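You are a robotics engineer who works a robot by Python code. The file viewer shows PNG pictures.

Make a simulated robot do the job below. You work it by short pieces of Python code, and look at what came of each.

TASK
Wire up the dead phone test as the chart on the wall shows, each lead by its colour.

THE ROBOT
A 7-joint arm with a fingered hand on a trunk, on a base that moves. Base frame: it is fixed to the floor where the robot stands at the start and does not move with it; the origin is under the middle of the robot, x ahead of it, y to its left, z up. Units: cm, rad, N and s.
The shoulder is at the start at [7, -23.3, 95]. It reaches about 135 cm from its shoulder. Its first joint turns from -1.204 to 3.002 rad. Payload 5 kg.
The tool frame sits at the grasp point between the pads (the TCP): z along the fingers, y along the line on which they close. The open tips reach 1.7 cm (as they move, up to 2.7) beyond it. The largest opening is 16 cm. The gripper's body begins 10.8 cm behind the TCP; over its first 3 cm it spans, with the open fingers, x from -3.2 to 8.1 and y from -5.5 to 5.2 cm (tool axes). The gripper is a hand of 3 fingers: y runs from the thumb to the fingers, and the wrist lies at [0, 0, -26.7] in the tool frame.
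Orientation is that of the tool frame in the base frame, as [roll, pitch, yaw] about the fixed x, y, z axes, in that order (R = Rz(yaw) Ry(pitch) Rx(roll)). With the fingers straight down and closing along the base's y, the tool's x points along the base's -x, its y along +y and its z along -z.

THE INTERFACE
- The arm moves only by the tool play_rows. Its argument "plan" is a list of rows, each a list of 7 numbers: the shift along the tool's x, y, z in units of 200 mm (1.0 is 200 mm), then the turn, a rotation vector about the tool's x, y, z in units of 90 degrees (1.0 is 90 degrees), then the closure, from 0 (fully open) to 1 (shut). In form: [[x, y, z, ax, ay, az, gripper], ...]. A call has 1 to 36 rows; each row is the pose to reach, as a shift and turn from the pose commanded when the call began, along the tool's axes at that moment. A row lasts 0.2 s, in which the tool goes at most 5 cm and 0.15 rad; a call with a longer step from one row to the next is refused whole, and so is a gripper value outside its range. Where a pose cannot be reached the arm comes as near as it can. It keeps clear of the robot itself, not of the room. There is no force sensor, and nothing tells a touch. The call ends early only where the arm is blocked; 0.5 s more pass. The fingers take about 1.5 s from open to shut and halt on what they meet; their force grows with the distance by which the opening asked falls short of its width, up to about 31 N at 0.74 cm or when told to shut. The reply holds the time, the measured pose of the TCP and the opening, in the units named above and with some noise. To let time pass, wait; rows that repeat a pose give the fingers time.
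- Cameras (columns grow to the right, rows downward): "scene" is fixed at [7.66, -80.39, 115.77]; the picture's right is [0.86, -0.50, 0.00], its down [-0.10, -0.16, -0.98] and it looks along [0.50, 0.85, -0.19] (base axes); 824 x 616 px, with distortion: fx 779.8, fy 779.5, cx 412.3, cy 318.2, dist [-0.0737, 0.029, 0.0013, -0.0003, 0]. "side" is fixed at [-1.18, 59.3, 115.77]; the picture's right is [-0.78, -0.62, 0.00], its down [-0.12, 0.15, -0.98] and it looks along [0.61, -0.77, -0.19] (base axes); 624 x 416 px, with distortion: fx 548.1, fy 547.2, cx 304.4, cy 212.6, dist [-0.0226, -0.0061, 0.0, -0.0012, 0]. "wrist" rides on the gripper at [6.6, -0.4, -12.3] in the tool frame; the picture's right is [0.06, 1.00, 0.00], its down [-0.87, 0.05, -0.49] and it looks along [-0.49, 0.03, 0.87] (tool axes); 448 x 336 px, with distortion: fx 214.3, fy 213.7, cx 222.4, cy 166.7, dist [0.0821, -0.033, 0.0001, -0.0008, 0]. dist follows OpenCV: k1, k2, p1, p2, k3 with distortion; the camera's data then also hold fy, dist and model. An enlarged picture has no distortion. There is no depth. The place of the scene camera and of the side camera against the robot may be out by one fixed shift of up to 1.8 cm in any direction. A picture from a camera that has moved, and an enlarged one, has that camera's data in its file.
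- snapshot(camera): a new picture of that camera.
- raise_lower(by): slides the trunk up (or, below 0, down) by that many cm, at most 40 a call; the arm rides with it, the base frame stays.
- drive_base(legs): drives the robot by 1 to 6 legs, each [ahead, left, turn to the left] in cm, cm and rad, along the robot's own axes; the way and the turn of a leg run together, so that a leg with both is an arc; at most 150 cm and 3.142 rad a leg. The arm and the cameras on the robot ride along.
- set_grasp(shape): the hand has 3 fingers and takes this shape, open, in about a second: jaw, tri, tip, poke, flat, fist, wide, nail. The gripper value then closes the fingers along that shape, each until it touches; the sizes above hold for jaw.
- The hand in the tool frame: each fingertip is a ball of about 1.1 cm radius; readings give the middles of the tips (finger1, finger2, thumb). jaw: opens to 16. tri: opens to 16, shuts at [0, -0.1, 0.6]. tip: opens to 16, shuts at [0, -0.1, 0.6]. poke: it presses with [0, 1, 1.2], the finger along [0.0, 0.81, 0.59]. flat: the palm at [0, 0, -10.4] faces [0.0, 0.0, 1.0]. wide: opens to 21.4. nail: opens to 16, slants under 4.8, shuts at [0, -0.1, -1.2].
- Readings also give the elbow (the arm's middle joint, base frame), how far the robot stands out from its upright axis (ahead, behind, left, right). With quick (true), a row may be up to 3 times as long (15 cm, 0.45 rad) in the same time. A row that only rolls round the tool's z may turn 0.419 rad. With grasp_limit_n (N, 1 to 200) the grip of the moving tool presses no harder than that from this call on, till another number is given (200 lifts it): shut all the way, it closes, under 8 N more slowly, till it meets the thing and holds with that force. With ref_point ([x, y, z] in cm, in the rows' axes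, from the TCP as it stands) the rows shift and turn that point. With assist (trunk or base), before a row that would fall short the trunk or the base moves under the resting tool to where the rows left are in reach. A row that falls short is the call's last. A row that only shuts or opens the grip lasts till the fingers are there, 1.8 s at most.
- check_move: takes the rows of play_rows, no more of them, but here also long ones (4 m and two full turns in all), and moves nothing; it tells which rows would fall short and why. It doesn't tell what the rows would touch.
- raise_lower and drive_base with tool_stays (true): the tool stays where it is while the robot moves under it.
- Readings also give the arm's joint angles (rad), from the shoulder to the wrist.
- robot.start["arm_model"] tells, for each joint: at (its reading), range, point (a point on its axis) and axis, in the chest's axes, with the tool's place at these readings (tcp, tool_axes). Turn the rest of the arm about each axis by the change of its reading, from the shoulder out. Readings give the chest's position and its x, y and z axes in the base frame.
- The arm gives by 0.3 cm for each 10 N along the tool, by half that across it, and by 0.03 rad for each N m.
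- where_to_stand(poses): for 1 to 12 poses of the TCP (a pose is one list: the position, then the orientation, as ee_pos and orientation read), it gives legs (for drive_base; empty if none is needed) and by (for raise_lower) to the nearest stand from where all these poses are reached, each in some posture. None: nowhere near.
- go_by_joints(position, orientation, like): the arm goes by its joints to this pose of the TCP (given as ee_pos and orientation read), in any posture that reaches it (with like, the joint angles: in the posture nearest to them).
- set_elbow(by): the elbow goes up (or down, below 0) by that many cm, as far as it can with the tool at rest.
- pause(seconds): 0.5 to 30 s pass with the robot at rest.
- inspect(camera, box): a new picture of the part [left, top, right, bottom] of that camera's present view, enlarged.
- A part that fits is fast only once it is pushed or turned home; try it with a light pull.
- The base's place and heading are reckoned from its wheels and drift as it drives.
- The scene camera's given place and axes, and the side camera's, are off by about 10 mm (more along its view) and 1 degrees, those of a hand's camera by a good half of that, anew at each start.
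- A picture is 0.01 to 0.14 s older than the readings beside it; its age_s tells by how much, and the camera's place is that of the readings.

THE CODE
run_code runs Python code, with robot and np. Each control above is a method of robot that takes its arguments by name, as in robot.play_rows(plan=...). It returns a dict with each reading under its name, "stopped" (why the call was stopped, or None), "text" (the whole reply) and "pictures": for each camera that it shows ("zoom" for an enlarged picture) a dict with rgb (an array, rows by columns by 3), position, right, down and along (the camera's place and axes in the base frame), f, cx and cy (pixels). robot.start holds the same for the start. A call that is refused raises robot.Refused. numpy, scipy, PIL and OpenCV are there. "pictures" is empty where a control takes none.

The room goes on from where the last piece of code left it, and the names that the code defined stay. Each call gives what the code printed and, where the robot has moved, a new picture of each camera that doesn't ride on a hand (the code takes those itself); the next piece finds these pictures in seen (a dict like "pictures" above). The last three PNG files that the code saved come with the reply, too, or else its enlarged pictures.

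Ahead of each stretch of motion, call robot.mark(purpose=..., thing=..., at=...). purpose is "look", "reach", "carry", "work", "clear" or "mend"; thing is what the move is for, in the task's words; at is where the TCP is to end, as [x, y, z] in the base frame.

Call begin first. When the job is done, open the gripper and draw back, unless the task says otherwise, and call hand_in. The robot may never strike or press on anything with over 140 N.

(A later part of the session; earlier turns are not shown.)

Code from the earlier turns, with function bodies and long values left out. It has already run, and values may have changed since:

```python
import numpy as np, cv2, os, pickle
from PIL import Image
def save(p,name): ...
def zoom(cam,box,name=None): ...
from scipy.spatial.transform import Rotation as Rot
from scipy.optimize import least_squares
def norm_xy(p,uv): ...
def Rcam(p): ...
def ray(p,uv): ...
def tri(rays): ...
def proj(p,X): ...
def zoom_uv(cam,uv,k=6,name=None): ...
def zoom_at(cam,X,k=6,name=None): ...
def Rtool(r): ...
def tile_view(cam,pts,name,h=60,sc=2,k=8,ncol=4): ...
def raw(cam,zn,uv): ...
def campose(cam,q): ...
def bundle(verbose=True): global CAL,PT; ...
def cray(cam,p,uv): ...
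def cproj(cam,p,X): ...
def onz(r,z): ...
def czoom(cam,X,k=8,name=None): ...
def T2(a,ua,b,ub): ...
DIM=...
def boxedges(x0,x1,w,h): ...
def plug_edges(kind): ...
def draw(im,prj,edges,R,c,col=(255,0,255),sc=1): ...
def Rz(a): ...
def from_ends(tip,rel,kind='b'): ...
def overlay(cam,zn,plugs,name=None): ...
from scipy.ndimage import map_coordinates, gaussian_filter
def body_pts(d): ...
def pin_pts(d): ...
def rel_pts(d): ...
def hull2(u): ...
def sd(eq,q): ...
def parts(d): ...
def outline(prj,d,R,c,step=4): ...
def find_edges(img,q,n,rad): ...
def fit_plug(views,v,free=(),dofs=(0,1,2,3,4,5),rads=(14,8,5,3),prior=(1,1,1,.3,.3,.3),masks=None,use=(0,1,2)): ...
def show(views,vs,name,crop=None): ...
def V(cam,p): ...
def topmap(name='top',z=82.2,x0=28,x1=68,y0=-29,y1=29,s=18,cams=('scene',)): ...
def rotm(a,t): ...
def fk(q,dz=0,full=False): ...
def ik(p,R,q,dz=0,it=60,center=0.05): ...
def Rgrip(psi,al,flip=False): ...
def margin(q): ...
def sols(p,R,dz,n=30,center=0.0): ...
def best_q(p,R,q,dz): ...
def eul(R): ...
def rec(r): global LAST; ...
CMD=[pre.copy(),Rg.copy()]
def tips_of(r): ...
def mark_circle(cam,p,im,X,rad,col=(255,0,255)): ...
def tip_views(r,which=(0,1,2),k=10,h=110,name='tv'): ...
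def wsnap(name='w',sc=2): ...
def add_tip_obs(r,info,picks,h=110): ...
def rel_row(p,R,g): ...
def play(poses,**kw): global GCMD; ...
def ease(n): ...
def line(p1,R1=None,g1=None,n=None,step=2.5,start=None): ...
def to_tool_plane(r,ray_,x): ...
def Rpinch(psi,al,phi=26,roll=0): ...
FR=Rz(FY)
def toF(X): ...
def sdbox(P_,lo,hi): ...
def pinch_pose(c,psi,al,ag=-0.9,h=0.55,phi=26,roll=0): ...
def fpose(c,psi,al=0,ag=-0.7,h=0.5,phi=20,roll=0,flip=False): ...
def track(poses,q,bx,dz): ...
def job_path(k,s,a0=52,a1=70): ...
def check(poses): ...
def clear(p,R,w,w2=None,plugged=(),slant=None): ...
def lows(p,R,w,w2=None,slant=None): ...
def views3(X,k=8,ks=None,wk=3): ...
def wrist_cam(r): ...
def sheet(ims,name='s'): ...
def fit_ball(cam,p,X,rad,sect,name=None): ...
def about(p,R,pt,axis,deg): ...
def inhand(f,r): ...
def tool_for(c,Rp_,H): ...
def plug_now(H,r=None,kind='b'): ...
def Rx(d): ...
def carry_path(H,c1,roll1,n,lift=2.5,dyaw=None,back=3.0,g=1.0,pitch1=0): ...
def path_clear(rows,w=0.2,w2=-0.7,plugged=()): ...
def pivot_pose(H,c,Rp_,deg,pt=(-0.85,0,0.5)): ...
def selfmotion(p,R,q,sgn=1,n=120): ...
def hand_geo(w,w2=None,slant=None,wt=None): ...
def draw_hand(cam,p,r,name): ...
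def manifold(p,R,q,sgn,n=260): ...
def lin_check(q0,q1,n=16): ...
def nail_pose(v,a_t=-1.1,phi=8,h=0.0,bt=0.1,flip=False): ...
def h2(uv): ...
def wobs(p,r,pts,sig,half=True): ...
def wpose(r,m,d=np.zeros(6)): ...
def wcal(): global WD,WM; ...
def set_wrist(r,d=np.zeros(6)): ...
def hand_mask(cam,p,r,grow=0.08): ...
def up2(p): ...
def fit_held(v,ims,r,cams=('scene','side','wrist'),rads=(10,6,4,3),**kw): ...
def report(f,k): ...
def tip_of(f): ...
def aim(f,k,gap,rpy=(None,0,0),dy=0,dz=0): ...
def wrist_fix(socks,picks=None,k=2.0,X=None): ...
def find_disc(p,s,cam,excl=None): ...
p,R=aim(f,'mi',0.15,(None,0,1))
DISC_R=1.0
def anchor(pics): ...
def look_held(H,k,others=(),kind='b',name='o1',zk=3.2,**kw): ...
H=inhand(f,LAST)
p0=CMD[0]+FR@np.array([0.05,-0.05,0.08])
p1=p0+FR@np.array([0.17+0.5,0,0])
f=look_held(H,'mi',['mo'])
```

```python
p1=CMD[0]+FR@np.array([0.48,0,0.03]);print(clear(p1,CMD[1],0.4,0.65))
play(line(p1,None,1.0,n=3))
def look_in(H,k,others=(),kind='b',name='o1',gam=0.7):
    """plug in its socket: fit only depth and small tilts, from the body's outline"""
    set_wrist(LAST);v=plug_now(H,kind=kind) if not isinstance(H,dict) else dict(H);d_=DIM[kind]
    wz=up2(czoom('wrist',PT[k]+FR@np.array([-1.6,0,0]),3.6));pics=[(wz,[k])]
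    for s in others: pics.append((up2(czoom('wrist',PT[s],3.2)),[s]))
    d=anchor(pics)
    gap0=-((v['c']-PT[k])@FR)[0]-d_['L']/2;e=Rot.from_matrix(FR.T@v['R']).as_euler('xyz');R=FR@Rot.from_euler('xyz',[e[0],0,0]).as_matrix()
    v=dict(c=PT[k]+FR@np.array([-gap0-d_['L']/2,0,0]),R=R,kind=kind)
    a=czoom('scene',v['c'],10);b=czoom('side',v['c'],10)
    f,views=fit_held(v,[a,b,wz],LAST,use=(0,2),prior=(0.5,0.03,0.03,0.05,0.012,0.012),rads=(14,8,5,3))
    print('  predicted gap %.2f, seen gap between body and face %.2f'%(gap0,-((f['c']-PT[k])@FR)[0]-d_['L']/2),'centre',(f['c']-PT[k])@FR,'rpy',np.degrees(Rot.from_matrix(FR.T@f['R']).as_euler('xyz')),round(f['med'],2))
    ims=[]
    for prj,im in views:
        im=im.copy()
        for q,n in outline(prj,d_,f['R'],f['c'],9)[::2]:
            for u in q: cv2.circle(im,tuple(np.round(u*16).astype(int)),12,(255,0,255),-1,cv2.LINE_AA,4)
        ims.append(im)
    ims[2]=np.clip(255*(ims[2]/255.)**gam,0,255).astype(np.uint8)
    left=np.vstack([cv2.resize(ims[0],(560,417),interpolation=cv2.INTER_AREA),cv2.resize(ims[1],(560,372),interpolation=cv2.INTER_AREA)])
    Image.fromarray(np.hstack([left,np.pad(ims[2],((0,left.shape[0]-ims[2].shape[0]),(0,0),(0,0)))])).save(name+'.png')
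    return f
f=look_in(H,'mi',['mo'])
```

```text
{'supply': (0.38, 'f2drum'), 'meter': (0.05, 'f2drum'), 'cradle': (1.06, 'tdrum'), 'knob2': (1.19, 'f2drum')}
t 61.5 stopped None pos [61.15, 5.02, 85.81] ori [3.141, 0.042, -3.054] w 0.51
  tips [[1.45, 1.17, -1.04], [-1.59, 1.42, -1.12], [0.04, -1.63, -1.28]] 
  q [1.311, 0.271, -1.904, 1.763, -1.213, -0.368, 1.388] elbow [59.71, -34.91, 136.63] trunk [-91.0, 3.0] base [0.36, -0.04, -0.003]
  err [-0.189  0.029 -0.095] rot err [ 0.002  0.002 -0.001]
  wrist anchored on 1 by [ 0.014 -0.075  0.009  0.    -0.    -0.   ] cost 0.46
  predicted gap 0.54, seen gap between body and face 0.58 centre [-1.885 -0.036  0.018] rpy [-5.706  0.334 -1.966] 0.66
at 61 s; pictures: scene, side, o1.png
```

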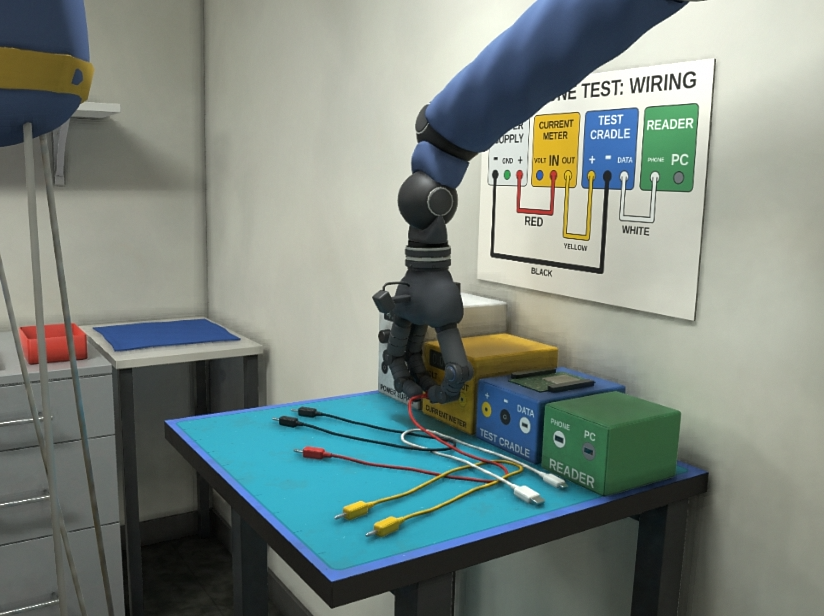

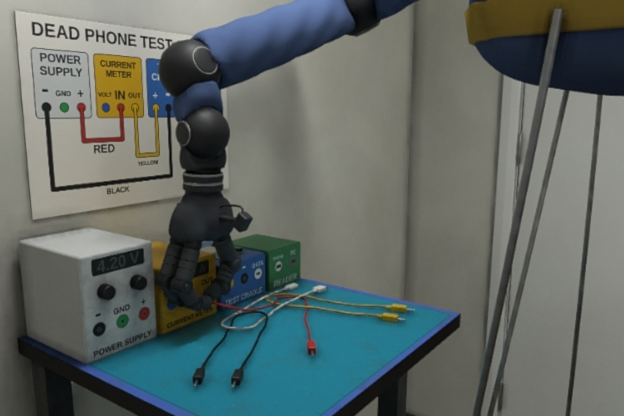

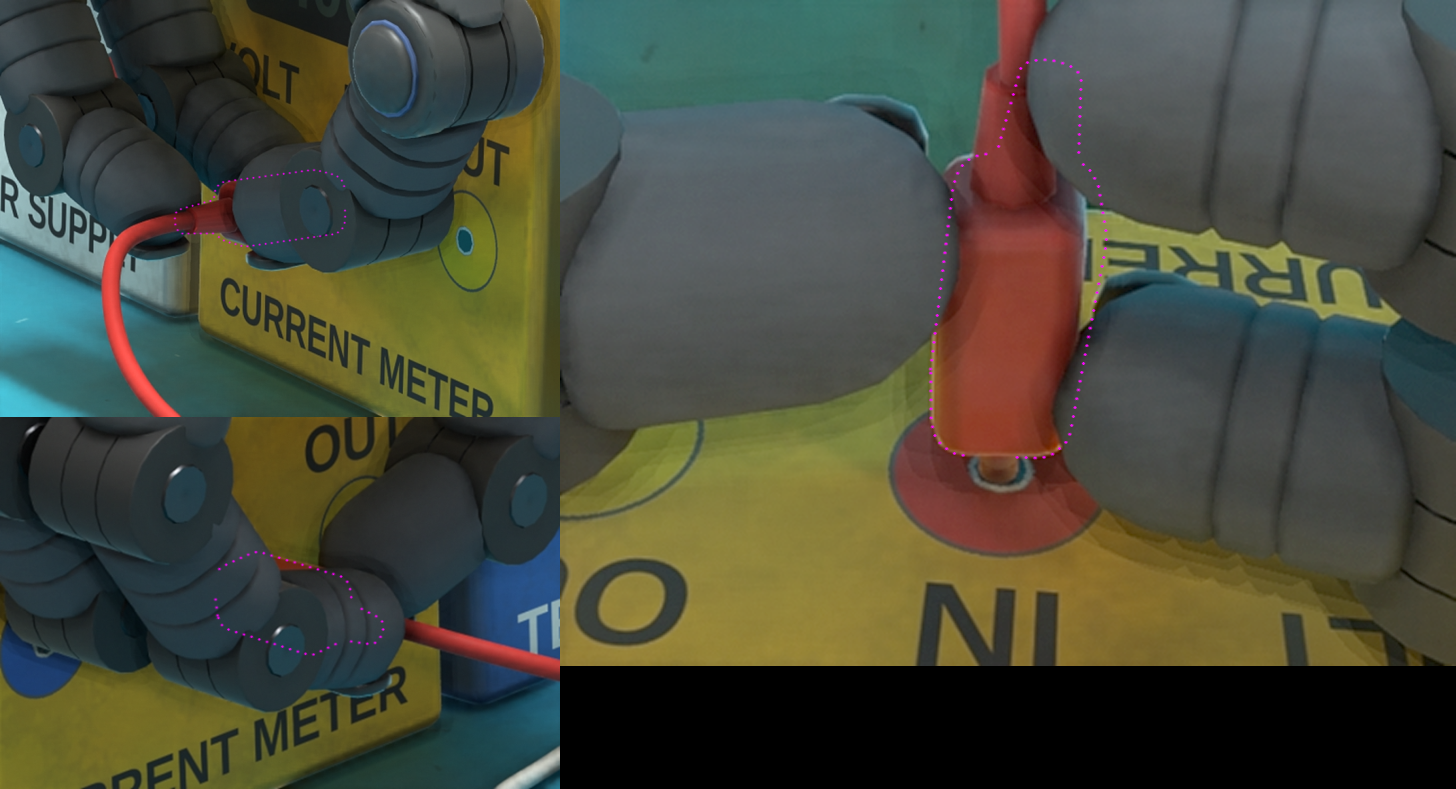

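```python
p1=CMD[0]+FR@np.array([0.22,0,0.0])
play(line(p1,None,1.0,n=2))
v=plug_now(H)
play([(CMD[0],CMD[1],1-1.5/16)])
f=look_in(v,'mi',['mo']);print('tips in plug frame',(tips_of(LAST)-f['c'])@f['R'])
```

```text
t 62.2 stopped None pos [61.57, 5.07, 85.81] ori [3.141, 0.042, -3.054] w 0.51
  tips [[1.58, 1.03, -1.12], [-1.59, 1.42, -1.12], [0.04, -1.63, -1.28]] 
  q [1.311, 0.269, -1.902, 1.756, -1.213, -0.365, 1.384] elbow [59.8, -34.7, 136.76] trunk [-91.0, 3.0] base [0.36, -0.04, -0.003]
  err [ 0.011  0.071 -0.095] rot err [ 0.002  0.002 -0.001]
t 63.4 stopped None pos [61.74, 5.05, 85.88] ori [3.141, 0.042, -3.054] w 1.6
  tips [[1.49, 1.84, -1.18], [-1.44, 1.93, -1.15], [-0.05, -1.98, -1.26]] 
  q [1.311, 0.269, -1.901, 1.754, -1.211, -0.365, 1.381] elbow [60.1, -34.94, 136.85] trunk [-91.0, 3.0] base [0.36, -0.04, -0.003]
  err [ 0.181  0.051 -0.025] rot err [ 0.002  0.002 -0.001]
  wrist anchored on 1 by [-0.058 -0.017 -0.056  0.     0.    -0.   ] cost 0.54
  predicted gap 0.12, seen gap between body and face 0.27 centre [-1.566 -0.006 -0.034] rpy [-2.543  0.513  0.4  ] 1.08
tips in plug frame [[-2.277  1.752  0.565]
 [ 0.644  1.965  0.694]
 [-0.578 -2.     0.556]]
at 63 s; pictures: scene, side, o1.png
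```

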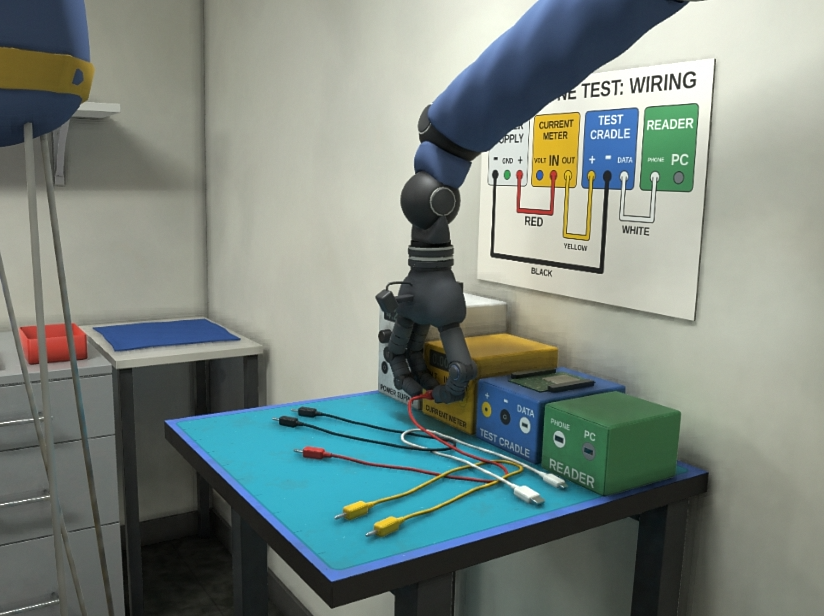

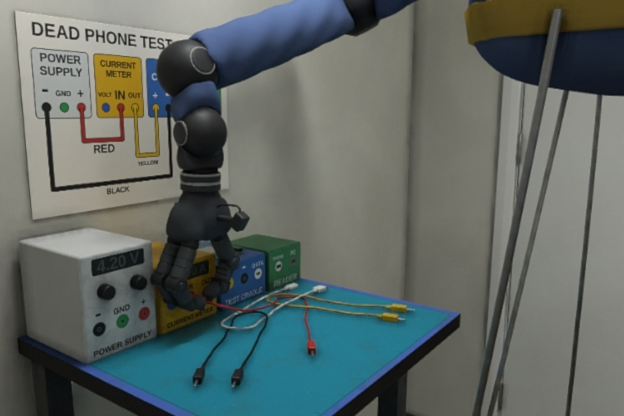

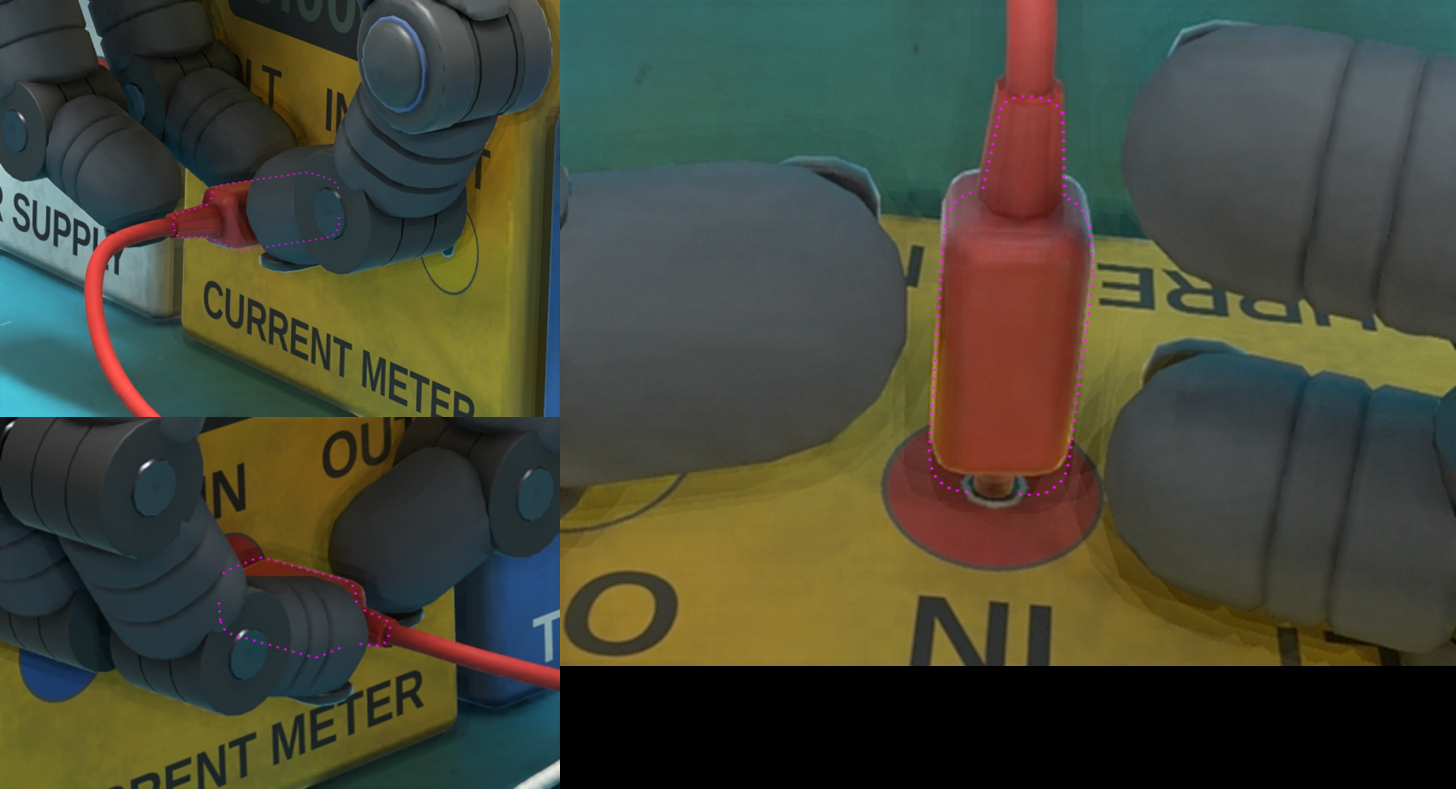

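```python
def edge_score(views,masks,d,R,c):
    tot=0;n=0
    for (prj,im),img,m in zip(views,edge_score.imgs,masks):
        for pi,(q,nn) in enumerate(outline(prj,d,R,c,5)):
            if pi==1 or len(q)==0: continue
            ok=m(q)&(q[:,0]>4)&(q[:,1]>4)&(q[:,0]<img.shape[1]-5)&(q[:,1]<img.shape[0]-5)
            if ok.sum()==0: continue
            e,g=find_edges(img,q[ok],nn[ok],2.5);tot+=np.minimum(g,14).sum();n+=ok.sum()
    return tot/max(n,1)
def look_in(k,others=(),kind='b',roll=0,name='o1',gam=0.7,gaps=np.arange(-0.1,1.2,0.08),use_wrist=True):
    set_wrist(LAST);d_=DIM[kind];c0=PT[k]+FR@np.array([-1.7,0,0])
    cams=['scene','side'];ims=[czoom('scene',c0,10),czoom('side',c0,10)]
    if use_wrist:
        wz=up2(czoom('wrist',c0,3.6));pics=[(wz,[k])]+[(up2(czoom('wrist',PT[s],3.2)),[s]) for s in others];anchor(pics);cams.append('wrist');ims.append(wz)
    views=[V(c,p) for c,p in zip(cams,ims)];ms=[]
    for cam,p in zip(cams,ims):
        m=hand_mask(cam,p,LAST);dm=np.linalg.norm(c0-CAL[cam][1])+1.5;ms.append(lambda q,m=m,dm=dm:m(q,dm))
    edge_score.imgs=[gaussian_filter(np.sqrt(im.astype(float))*16,(0.8,0.8,0)) for _,im in views]
    best=[]
    for g in gaps:
        for pit in(0,-2.5):
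            for yw in(-2,0,2):
                R=FR@Rot.from_euler('xyz',np.radians([roll,pit,yw])).as_matrix();c=PT[k]-R[:,0]*(g+d_['L']/2)
                best.append((edge_score(views,ms,d_,R,c),g,pit,yw,R,c))
    best.sort(key=lambda t:-t[0]);print('  best starts',[(round(b[0],1),round(b[1],2),b[2],b[3]) for b in best[:4]])
    v=dict(c=best[0][5],R=best[0][4],kind=kind)
    f=fit_plug(views,v,rads=(5,3),masks=ms,use=(0,2),prior=(0.3,0.03,0.03,0.08,0.02,0.02))
    f['gap']=-((f['c']-PT[k])@FR)[0]-d_['L']/2
    print('  gap between body and face %.2f'%f['gap'],'centre',(f['c']-PT[k])@FR,'rpy',np.degrees(Rot.from_matrix(FR.T@f['R']).as_euler('xyz')),round(f['med'],2))
    out=[]
    for prj,im in views:
        im=im.copy()
        for q,n in outline(prj,d_,f['R'],f['c'],9)[::2]:
            for u in q: cv2.circle(im,tuple(np.round(u*16).astype(int)),12,(255,0,255),-1,cv2.LINE_AA,4)
        out.append(im)
    if use_wrist:
        out[2]=np.clip(255*(out[2]/255.)**gam,0,255).astype(np.uint8)
        left=np.vstack([out[0][100:517,130:690],out[1][20:392,32:592]])
        Image.fromarray(np.hstack([left,np.pad(out[2],((0,left.shape[0]-out[2].shape[0]),(0,0),(0,0)))])).save(name+'.png')
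    else: sheet(out+[np.zeros((1,1,3),np.uint8)],name)
    return f
f=look_in('mi',['mo'],roll=-3);print('tips in plug frame',(tips_of(LAST)-f['c'])@f['R'])
```

```text
wrist anchored on 1 by [-0.058 -0.018 -0.056  0.     0.    -0.   ] cost 0.53
  best starts [(np.float64(9.7), np.float64(0.46), 0, 0), (np.float64(9.1), np.float64(0.54), 0, 0), (np.float64(8.9), np.float64(0.38), 0, 0), (np.float64(8.7), np.float64(0.3), 0, 0)]
  gap between body and face 0.48 centre [-1.783 -0.022 -0.018] rpy [-3.501  0.651  0.517] 0.51
tips in plug frame [[-2.057  1.762  0.576]
 [ 0.864  1.966  0.715]
 [-0.365 -1.993  0.508]]
at 63 s; pictures: o1.png
```

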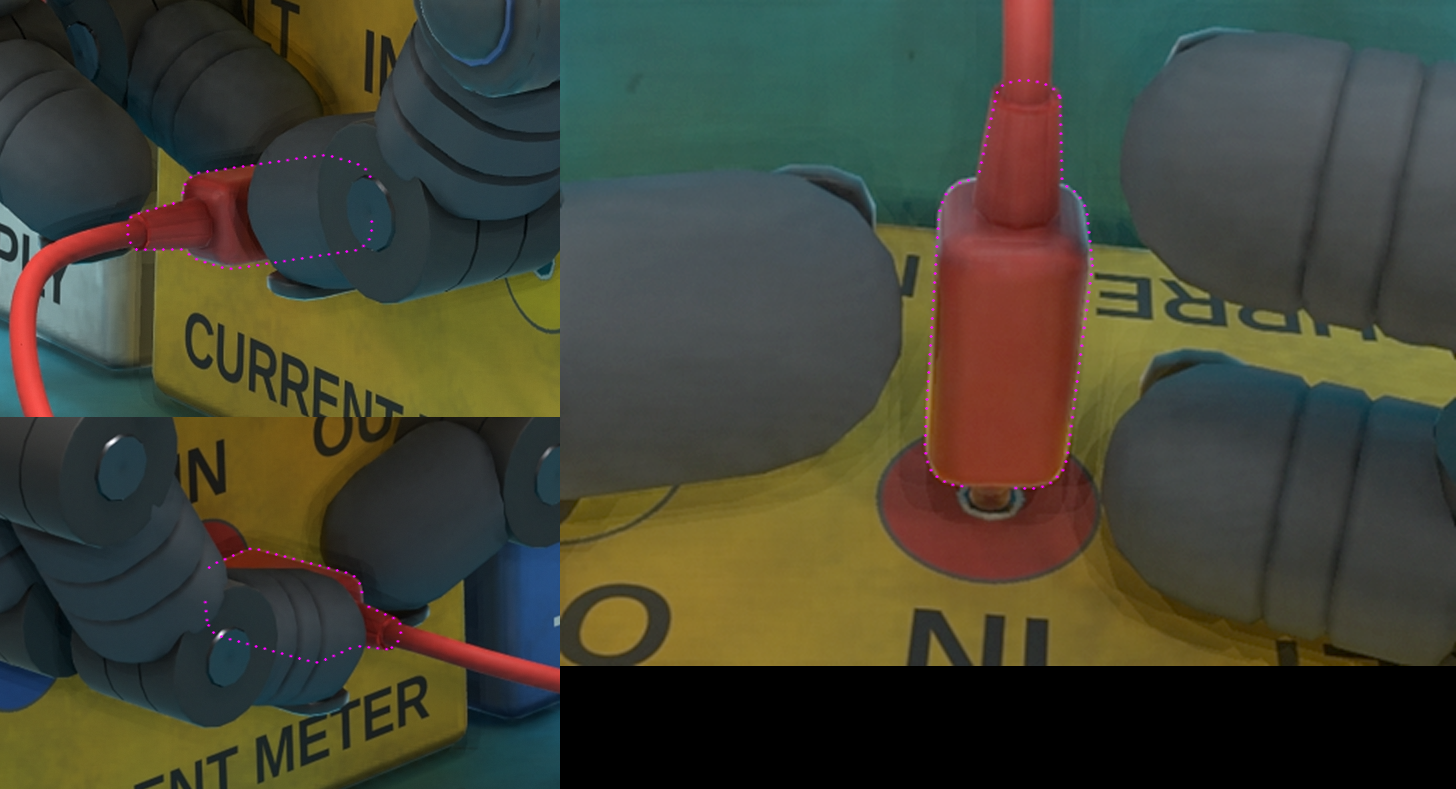

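```python
T=tips_of(LAST);mid_=(T[1]+T[2])/2
p,R=about(CMD[0],CMD[1],mid_,[0,0,1],4);p=p+FR@np.array([-0.92,0.03,-0.22])
Tn=p+(np.array(LAST['ee_pos'])-CMD[0])+np.array([[1.5,1.5,-1.2],[-1.5,1.5,-1.2],[0,-1.55,-1.25]])@R.T;print((Tn-f['c'])@f['R'])
play(line(p,R,None,n=3))
play([(p,R,1.0)],grasp_limit_n=16)
f=look_in('mi',['mo'],roll=-3,gaps=np.arange(0.2,0.8,0.08));print('tips in plug frame',(tips_of(LAST)-f['c'])@f['R'])
```

```text
[[-3.065  1.298  0.33 ]
 [-0.088  1.624  0.514]
 [-1.237 -1.568  0.295]]
t 64.3 stopped None pos [60.77, 4.94, 85.57] ori [3.141, 0.048, -2.987] w 1.54
  tips [[1.49, 1.84, -1.18], [-1.44, 1.93, -1.15], [-0.06, -1.87, -1.29]] 
  q [1.311, 0.272, -1.913, 1.777, -1.204, -0.38, 1.33] elbow [59.89, -35.11, 136.6] trunk [-91.0, 3.0] base [0.36, -0.04, -0.003]
  err [ 0.123  0.006 -0.115] rot err [ 0.003 -0.004 -0.004]
t 65.2 stopped None pos [60.76, 4.96, 85.56] ori [3.14, 0.046, -2.989] w 0.51
  tips [[1.48, 0.94, -1.08], [-1.48, 1.45, -1.06], [-0.07, -1.8, -1.3]] 
  q [1.311, 0.272, -1.913, 1.775, -1.204, -0.379, 1.33] elbow [59.89, -35.11, 136.6] trunk [-91.0, 3.0] base [0.36, -0.04, -0.003]
  err [ 0.113  0.026 -0.125] rot err [ 0.003 -0.002 -0.006]
  wrist anchored on 1 by [-0.004 -0.002 -0.005  0.     0.    -0.   ] cost 0.0
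  best starts [(np.float64(11.3), np.float64(0.52), 0, 2), (np.float64(10.7), np.float64(0.44), -2.5, 2), (np.float64(10.5), np.float64(0.6), 0, 2), (np.float64(10.4), np.float64(0.52), -2.5, 2)]
  gap between body and face 0.48 centre [-1.781 -0.081 -0.062] rpy [-3.528  0.129  2.092] 0.31
tips in plug frame [[-3.02   0.88   0.157]
 [-0.112  1.614  0.326]
 [-1.27  -1.743  0.286]]
at 65 s; pictures: scene, side, o1.png
```

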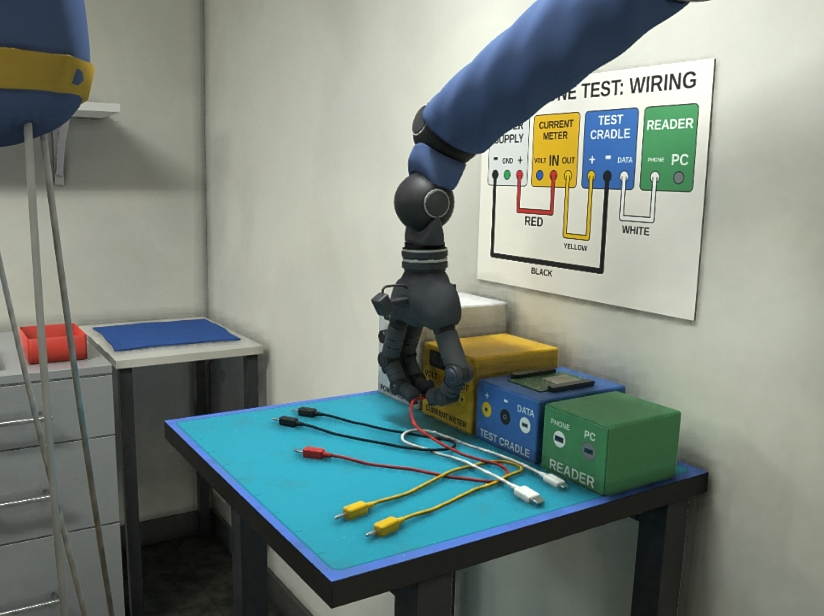

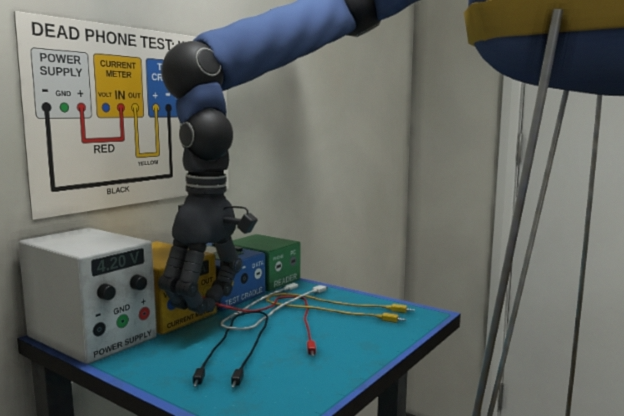

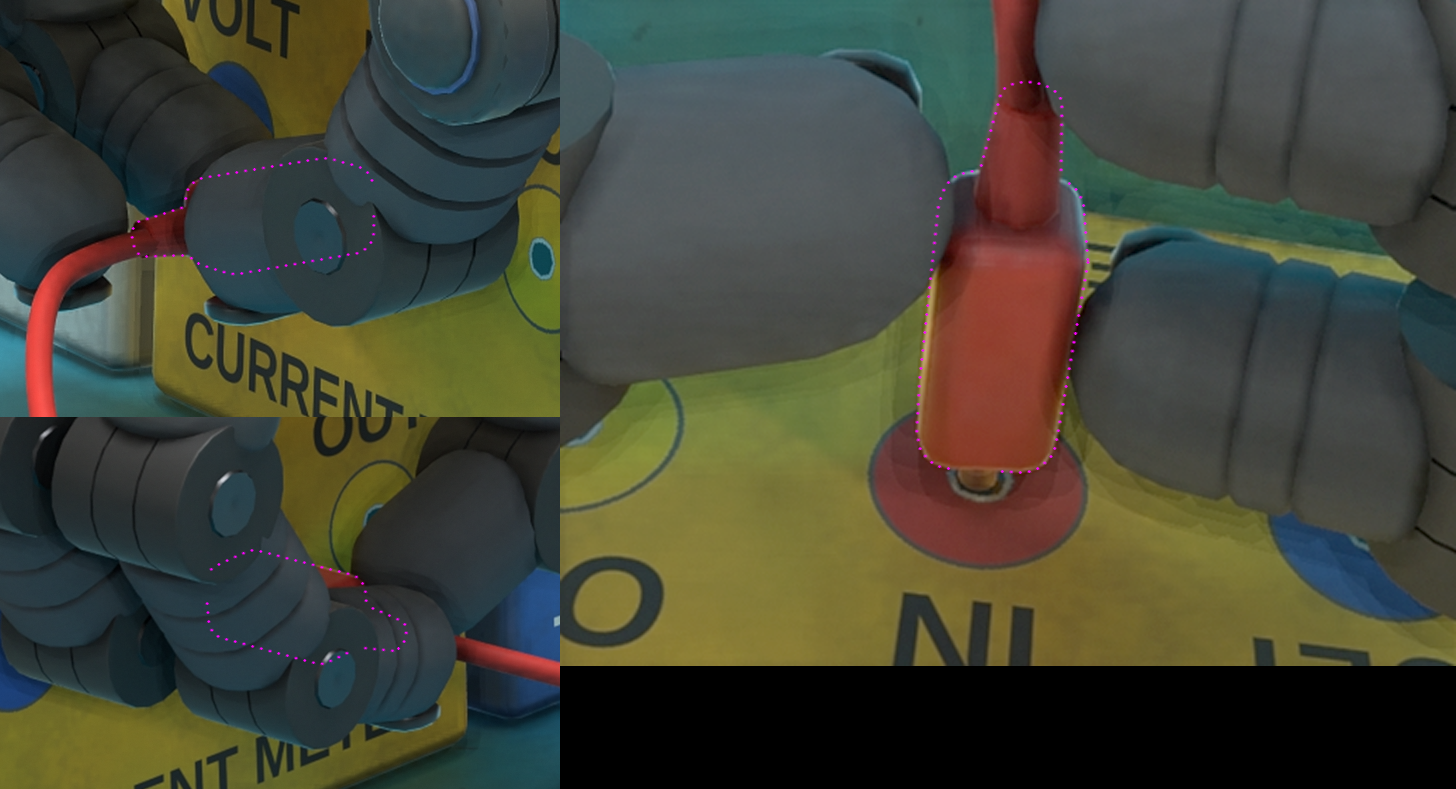

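```python
p1=CMD[0]+FR@np.array([0.68,0.04,0.03])
play([(CMD[0],CMD[1],1.0)]+line(p1,None,1.0,n=4))
f=look_in('mi',['mo'],roll=-3,gaps=np.arange(-0.1,0.7,0.06));print('tips in plug frame',(tips_of(LAST)-f['c'])@f['R'])
```

```text
t 66.5 stopped None pos [60.86, 5.11, 85.49] ori [3.141, 0.046, -2.987] w 0.2
  tips [[1.5, 0.71, -1.14], [-1.48, 1.15, -1.21], [-0.02, -1.56, -1.31]] 
  q [1.309, 0.271, -1.911, 1.766, -1.203, -0.374, 1.323] elbow [60.09, -34.65, 137.01] trunk [-91.0, 3.0] base [0.35, -0.04, -0.003]
  err [-0.465  0.111 -0.225] rot err [ 0.002 -0.002 -0.004]
  wrist anchored on 1 by [ 0.055 -0.082  0.049  0.    -0.    -0.   ] cost 0.97
  best starts [(np.float64(12.2), np.float64(0.44), 0, 2), (np.float64(11.2), np.float64(0.5), 0, 2), (np.float64(11.0), np.float64(0.38), 0, 2), (np.float64(10.9), np.float64(0.38), -2.5, 2)]
  gap between body and face 0.41 centre [-1.708 -0.042 -0.019] rpy [-5.472  0.167  1.599] 0.25
tips in plug frame [[-2.995  0.727  0.116]
 [-0.074  1.409  0.398]
 [-1.288 -1.412  0.155]]
at 67 s; pictures: scene, side, o1.png
```

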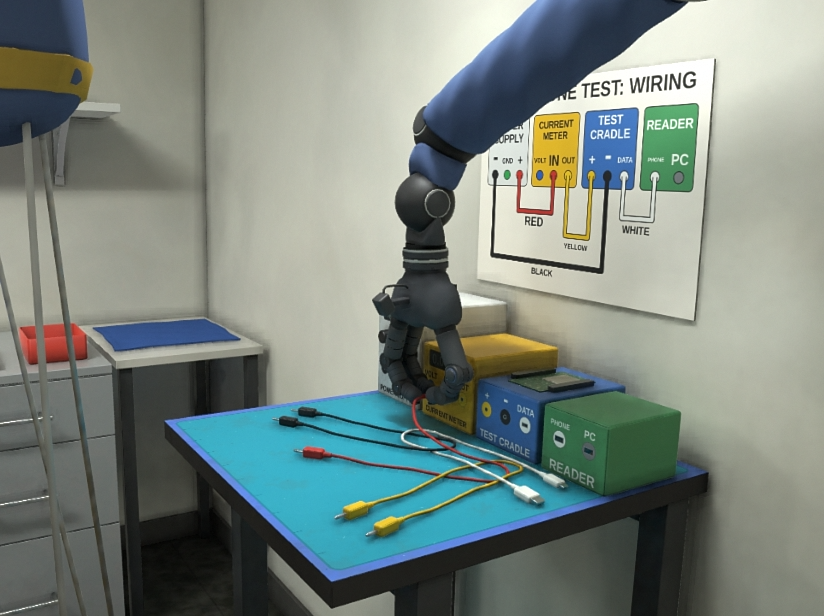

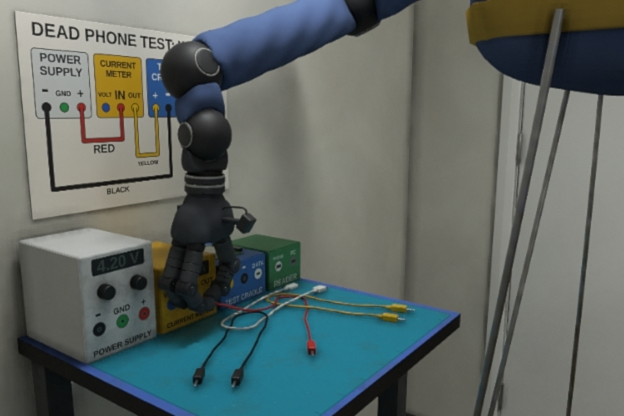

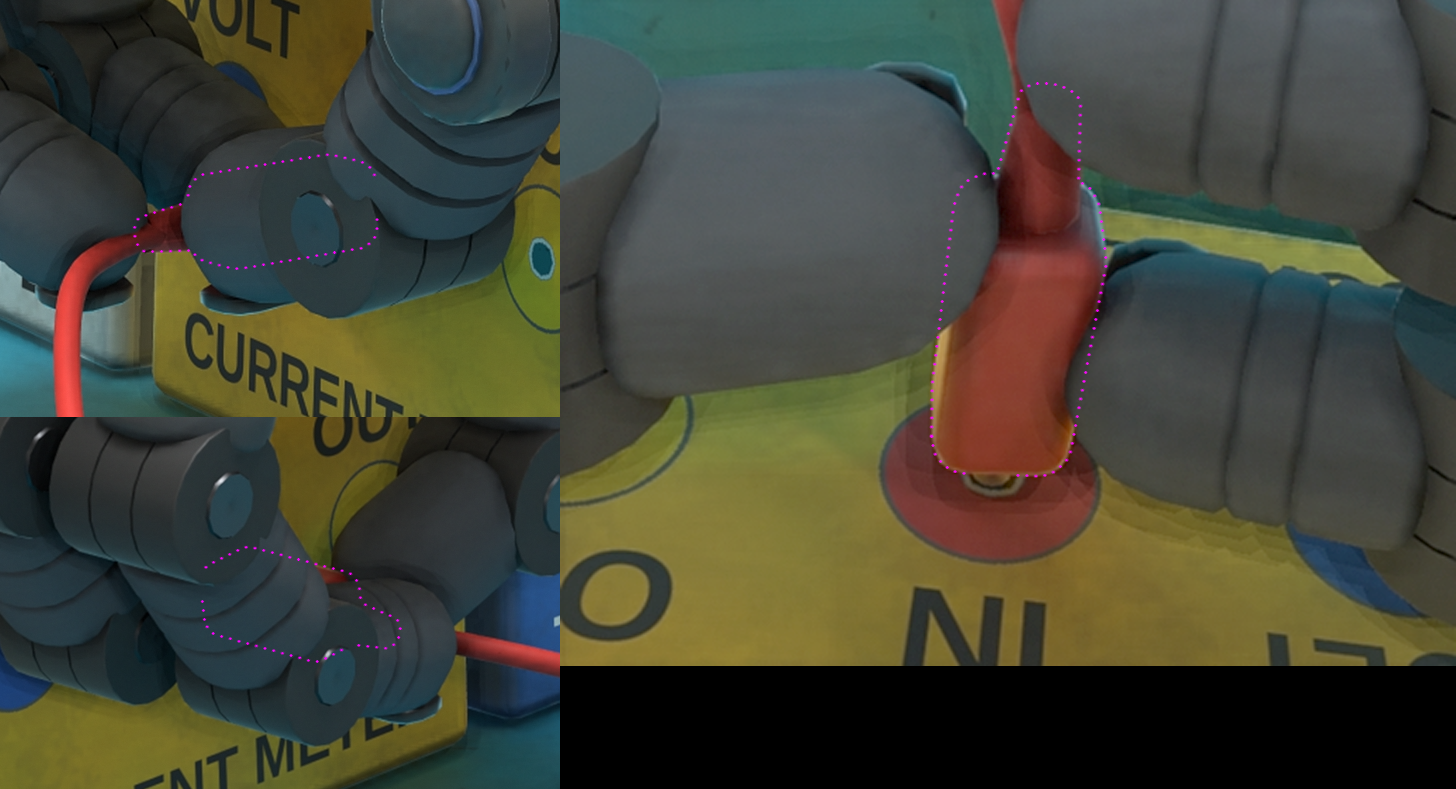

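```python
def box_check(socks=('s-','mo','c+','rc'),cam='scene'):
    for s in socks:
        p=czoom(cam,PT[s],8);u=find_disc(p,s,cam)
        print('  ',s,None if u is None else np.round(u-cproj(cam,p,PT[s])[0],1),end='')
    print()
box_check(('mo','c+'))
print(clear(np.array(LAST['ee_pos']),Rtool(LAST),0.2,0.2))
p1=CMD[0]+FR@np.array([0.05,0.14,-0.03])
play(line(p1,None,1.0,n=3))
f=look_in('mi',['mo'],roll=-5,gaps=np.arange(-0.1,0.7,0.06));print('tips in plug frame',(tips_of(LAST)-f['c'])@f['R'])
```

```text
mo [-0.4  0.9]   c+ [-0.2  0.1]
{'supply': (1.26, 'f2drum'), 'meter': (0.71, 'f2drum'), 'cradle': (1.07, 'tdrum'), 'knob2': (1.19, 'f2drum')}
t 67.5 stopped None pos [61.27, 5.22, 85.47] ori [3.141, 0.046, -2.989] w 0.24
  tips [[1.5, 0.71, -1.14], [-1.48, 1.15, -1.21], [-0.02, -1.56, -1.31]] 
  q [1.309, 0.269, -1.909, 1.763, -1.203, -0.374, 1.321] elbow [59.63, -34.92, 136.62] trunk [-91.0, 3.0] base [0.36, -0.04, -0.003]
  err [-0.1    0.079 -0.215] rot err [ 0.002 -0.002 -0.006]
  wrist anchored on 1 by [-0.029 -0.078 -0.037  0.     0.    -0.   ] cost 0.66
  best starts [(np.float64(11.9), np.float64(0.14), -2.5, -2), (np.float64(11.2), np.float64(0.2), 0, -2), (np.float64(10.9), np.float64(0.2), -2.5, -2), (np.float64(10.1), np.float64(0.2), 0, 0)]
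  gap between body and face 0.07 centre [-1.366  0.045 -0.105] rpy [-6.448  0.506 -0.695] 0.25
tips in plug frame [[-2.95   0.612  0.164]
 [-0.059  1.396  0.487]
 [-1.165 -1.463  0.186]]
at 68 s; pictures: scene, side, o1.png
```

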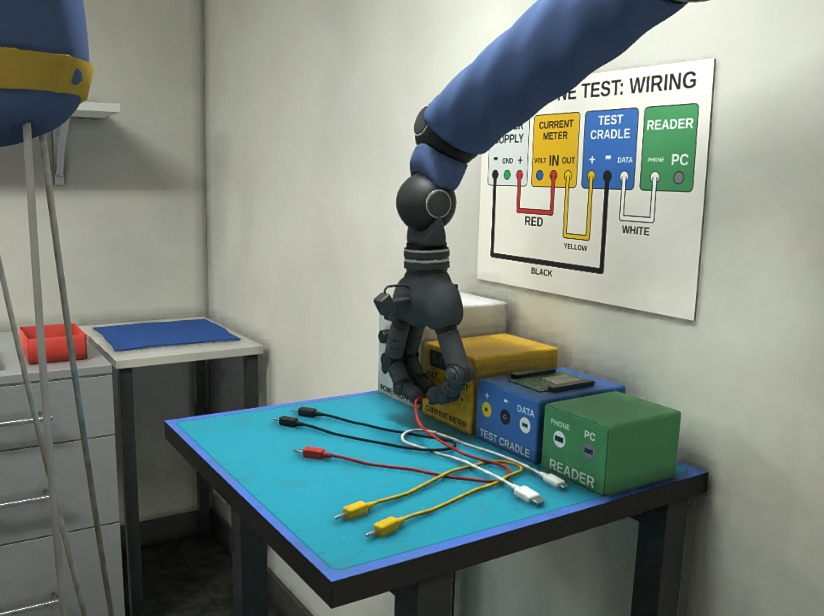

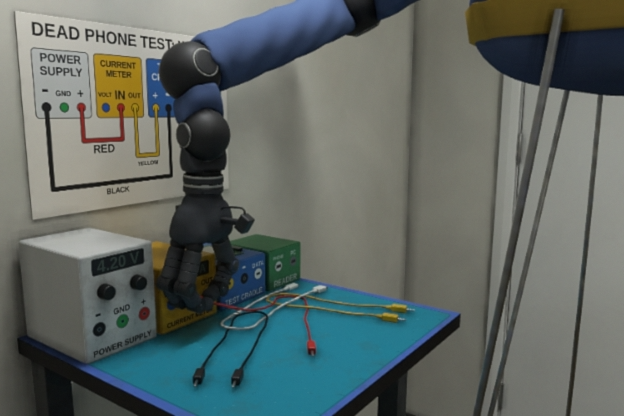

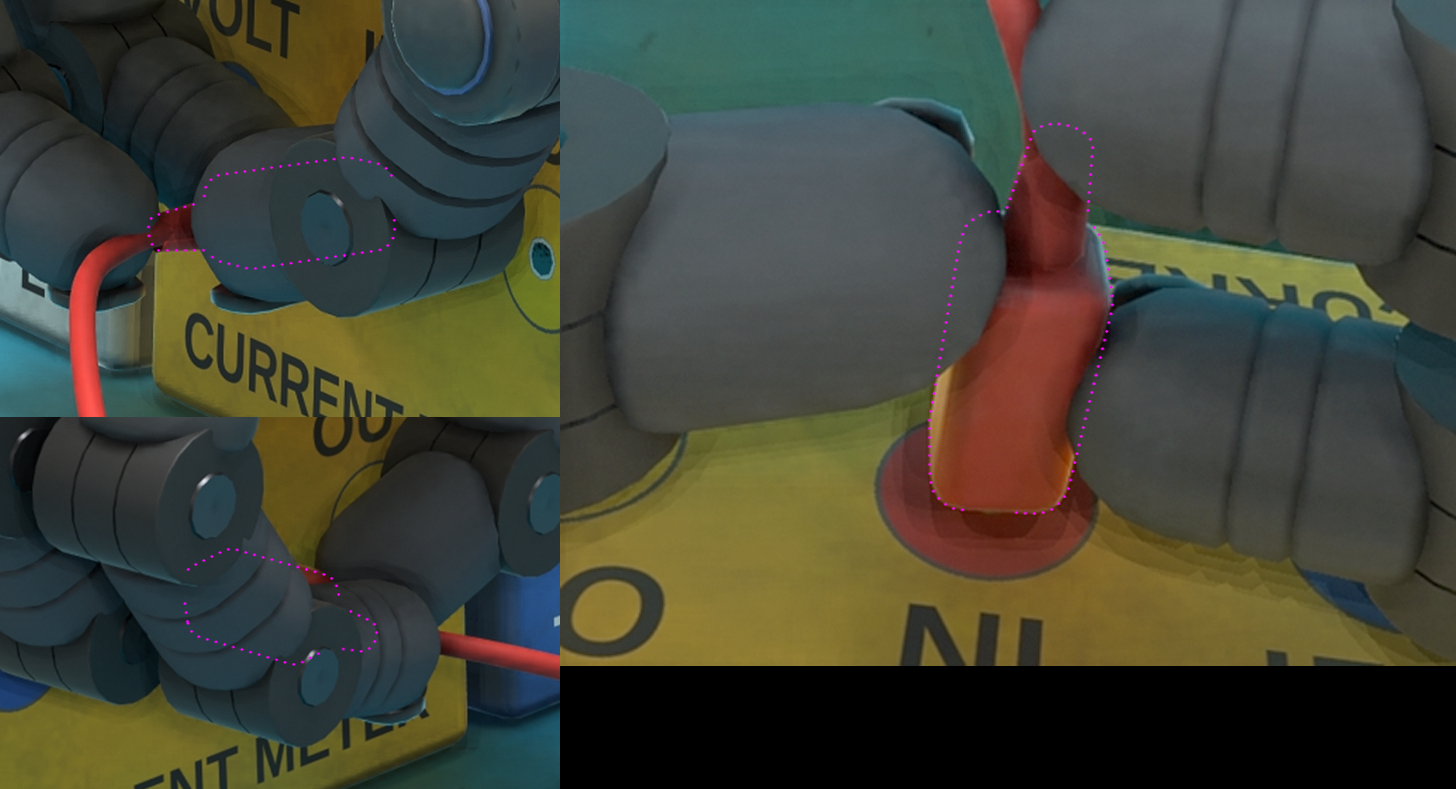

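```python
p1=CMD[0]+FR@np.array([0.35,-0.02,0.08])
play(line(p1,None,1.0,n=3))
f=look_in('mi',['mo'],roll=-6,gaps=np.arange(-0.16,0.3,0.05));print('tips in plug frame',(tips_of(LAST)-f['c'])@f['R'])
```

```text
t 68.5 stopped None pos [61.39, 5.25, 85.57] ori [3.141, 0.046, -2.987] w 0.24
  tips [[1.5, 0.71, -1.14], [-1.48, 1.15, -1.21], [-0.02, -1.56, -1.31]] 
  q [1.311, 0.269, -1.908, 1.758, -1.203, -0.37, 1.316] elbow [59.78, -34.92, 136.4] trunk [-91.0, 3.0] base [0.36, -0.04, -0.003]
  err [-0.33   0.116 -0.195] rot err [ 0.002 -0.002 -0.004]
  wrist anchored on 1 by [-0.013 -0.117 -0.024  0.     0.    -0.   ] cost 1.14
  best starts [(np.float64(12.5), np.float64(-0.01), 0, 0), (np.float64(11.5), np.float64(-0.01), 0, -2), (np.float64(11.4), np.float64(-0.06), 0, 0), (np.float64(11.1), np.float64(0.04), 0, 0)]
  gap between body and face -0.11 centre [-1.192  0.021 -0.06 ] rpy [-6.475  1.446  0.257] 0.36
tips in plug frame [[-2.995  0.707  0.18 ]
 [-0.097  1.443  0.546]
 [-1.244 -1.397  0.226]]
at 69 s; pictures: scene, side, o1.png
```

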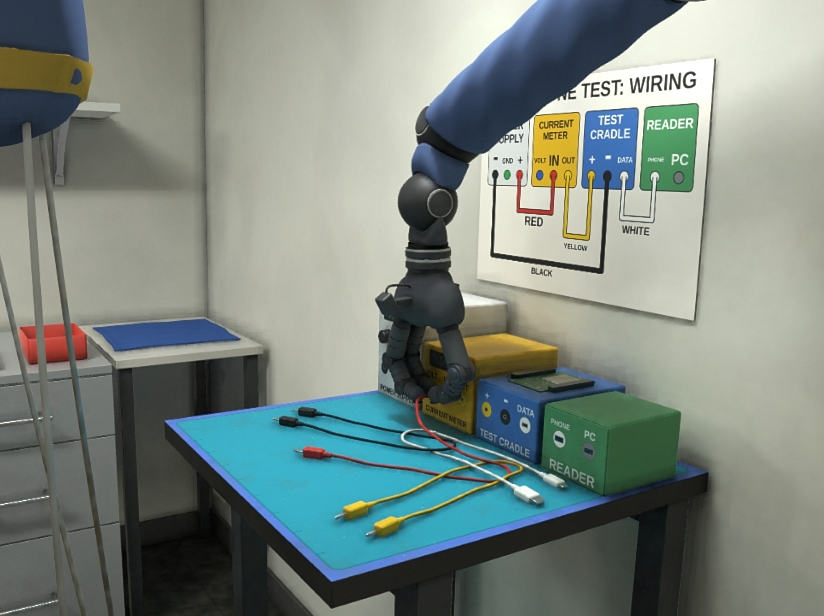

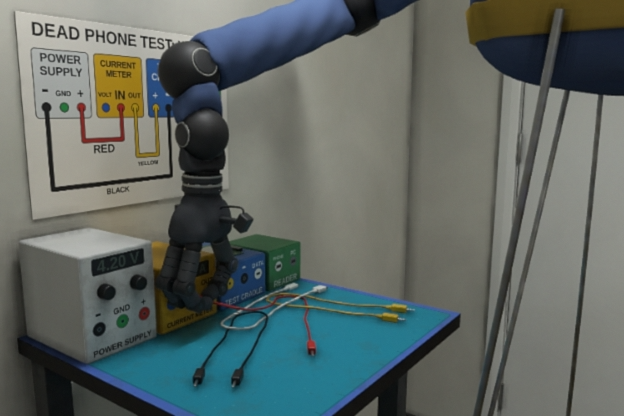

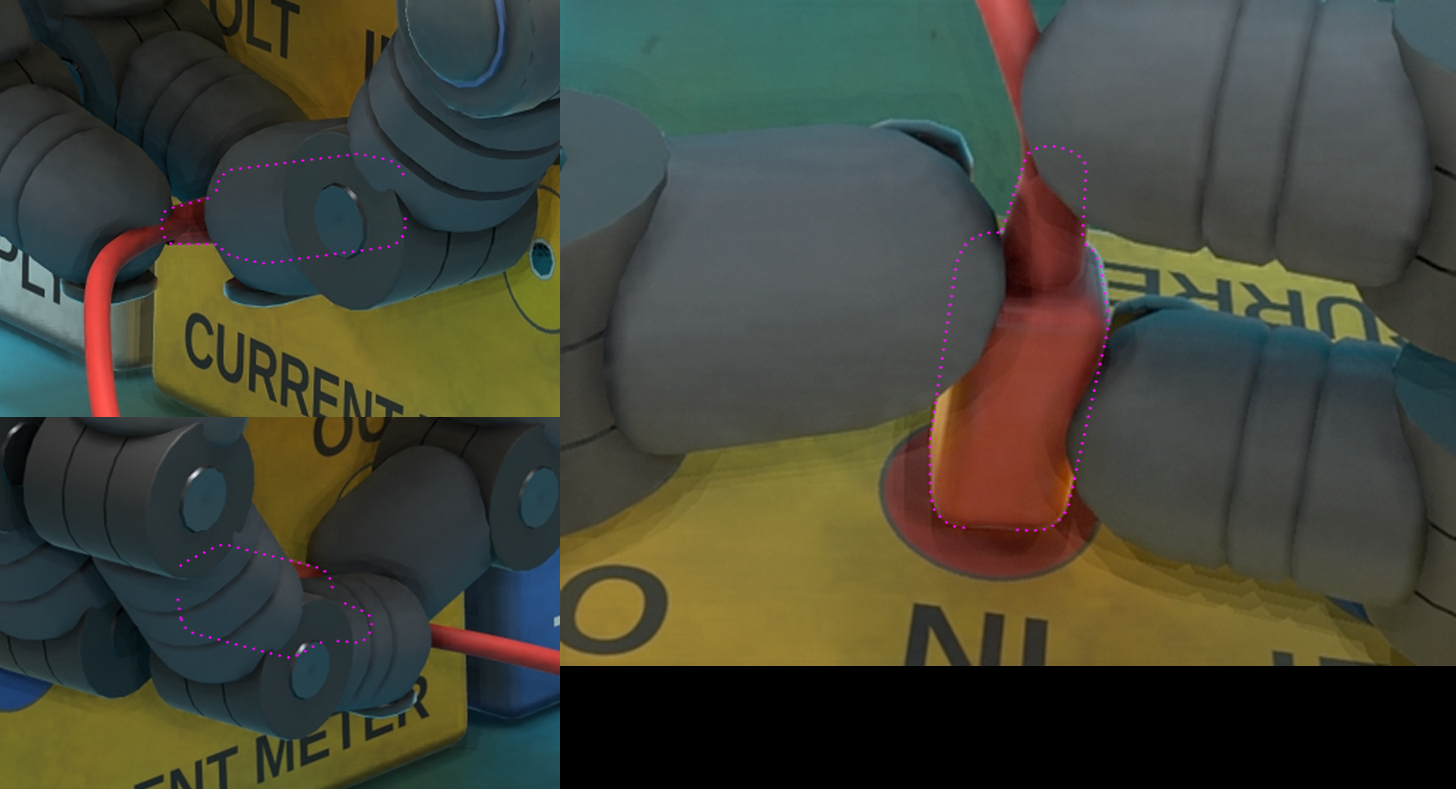

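```python
p0=CMD[0]+FR@np.array([-0.28,0,0]);p1=p0+FR@np.array([-0.45,0,0])
play([(p0,CMD[1],1.0)]*3+line(p1,None,1.0,n=3,start=(p0,CMD[1],1.0)),grasp_limit_n=2)
f=look_in('mi',['mo'],roll=-6,gaps=np.arange(-0.16,0.6,0.06));print('tips in plug frame',(tips_of(LAST)-f['c'])@f['R'])
```

```text
t 70.1 stopped None pos [61.16, 5.26, 85.71] ori [3.14, 0.046, -2.989] w 0.22
  tips [[1.5, 0.71, -1.14], [-1.48, 1.28, -1.09], [0.01, -1.72, -1.27]] 
  q [1.311, 0.269, -1.906, 1.766, -1.206, -0.374, 1.325] elbow [59.78, -34.92, 136.4] trunk [-91.0, 3.0] base [0.37, -0.04, -0.003]
  err [ 0.169  0.153 -0.055] rot err [ 0.003 -0.002 -0.006]
  wrist anchored on 1 by [ 0.025 -0.096  0.016  0.    -0.    -0.   ] cost 0.81
  best starts [(np.float64(13.1), np.float64(-0.04), 0, 0), (np.float64(12.2), np.float64(0.02), 0, 0), (np.float64(11.5), np.float64(-0.04), -2.5, 0), (np.float64(11.4), np.float64(-0.1), 0, 0)]
  gap between body and face -0.06 centre [-1.237  0.011 -0.018] rpy [-6.632  0.67   0.273] 0.42
tips in plug frame [[-3.178  0.722  0.323]
 [-0.281  1.599  0.547]
 [-1.438 -1.539  0.276]]
at 70 s; pictures: scene, side, o1.png
```

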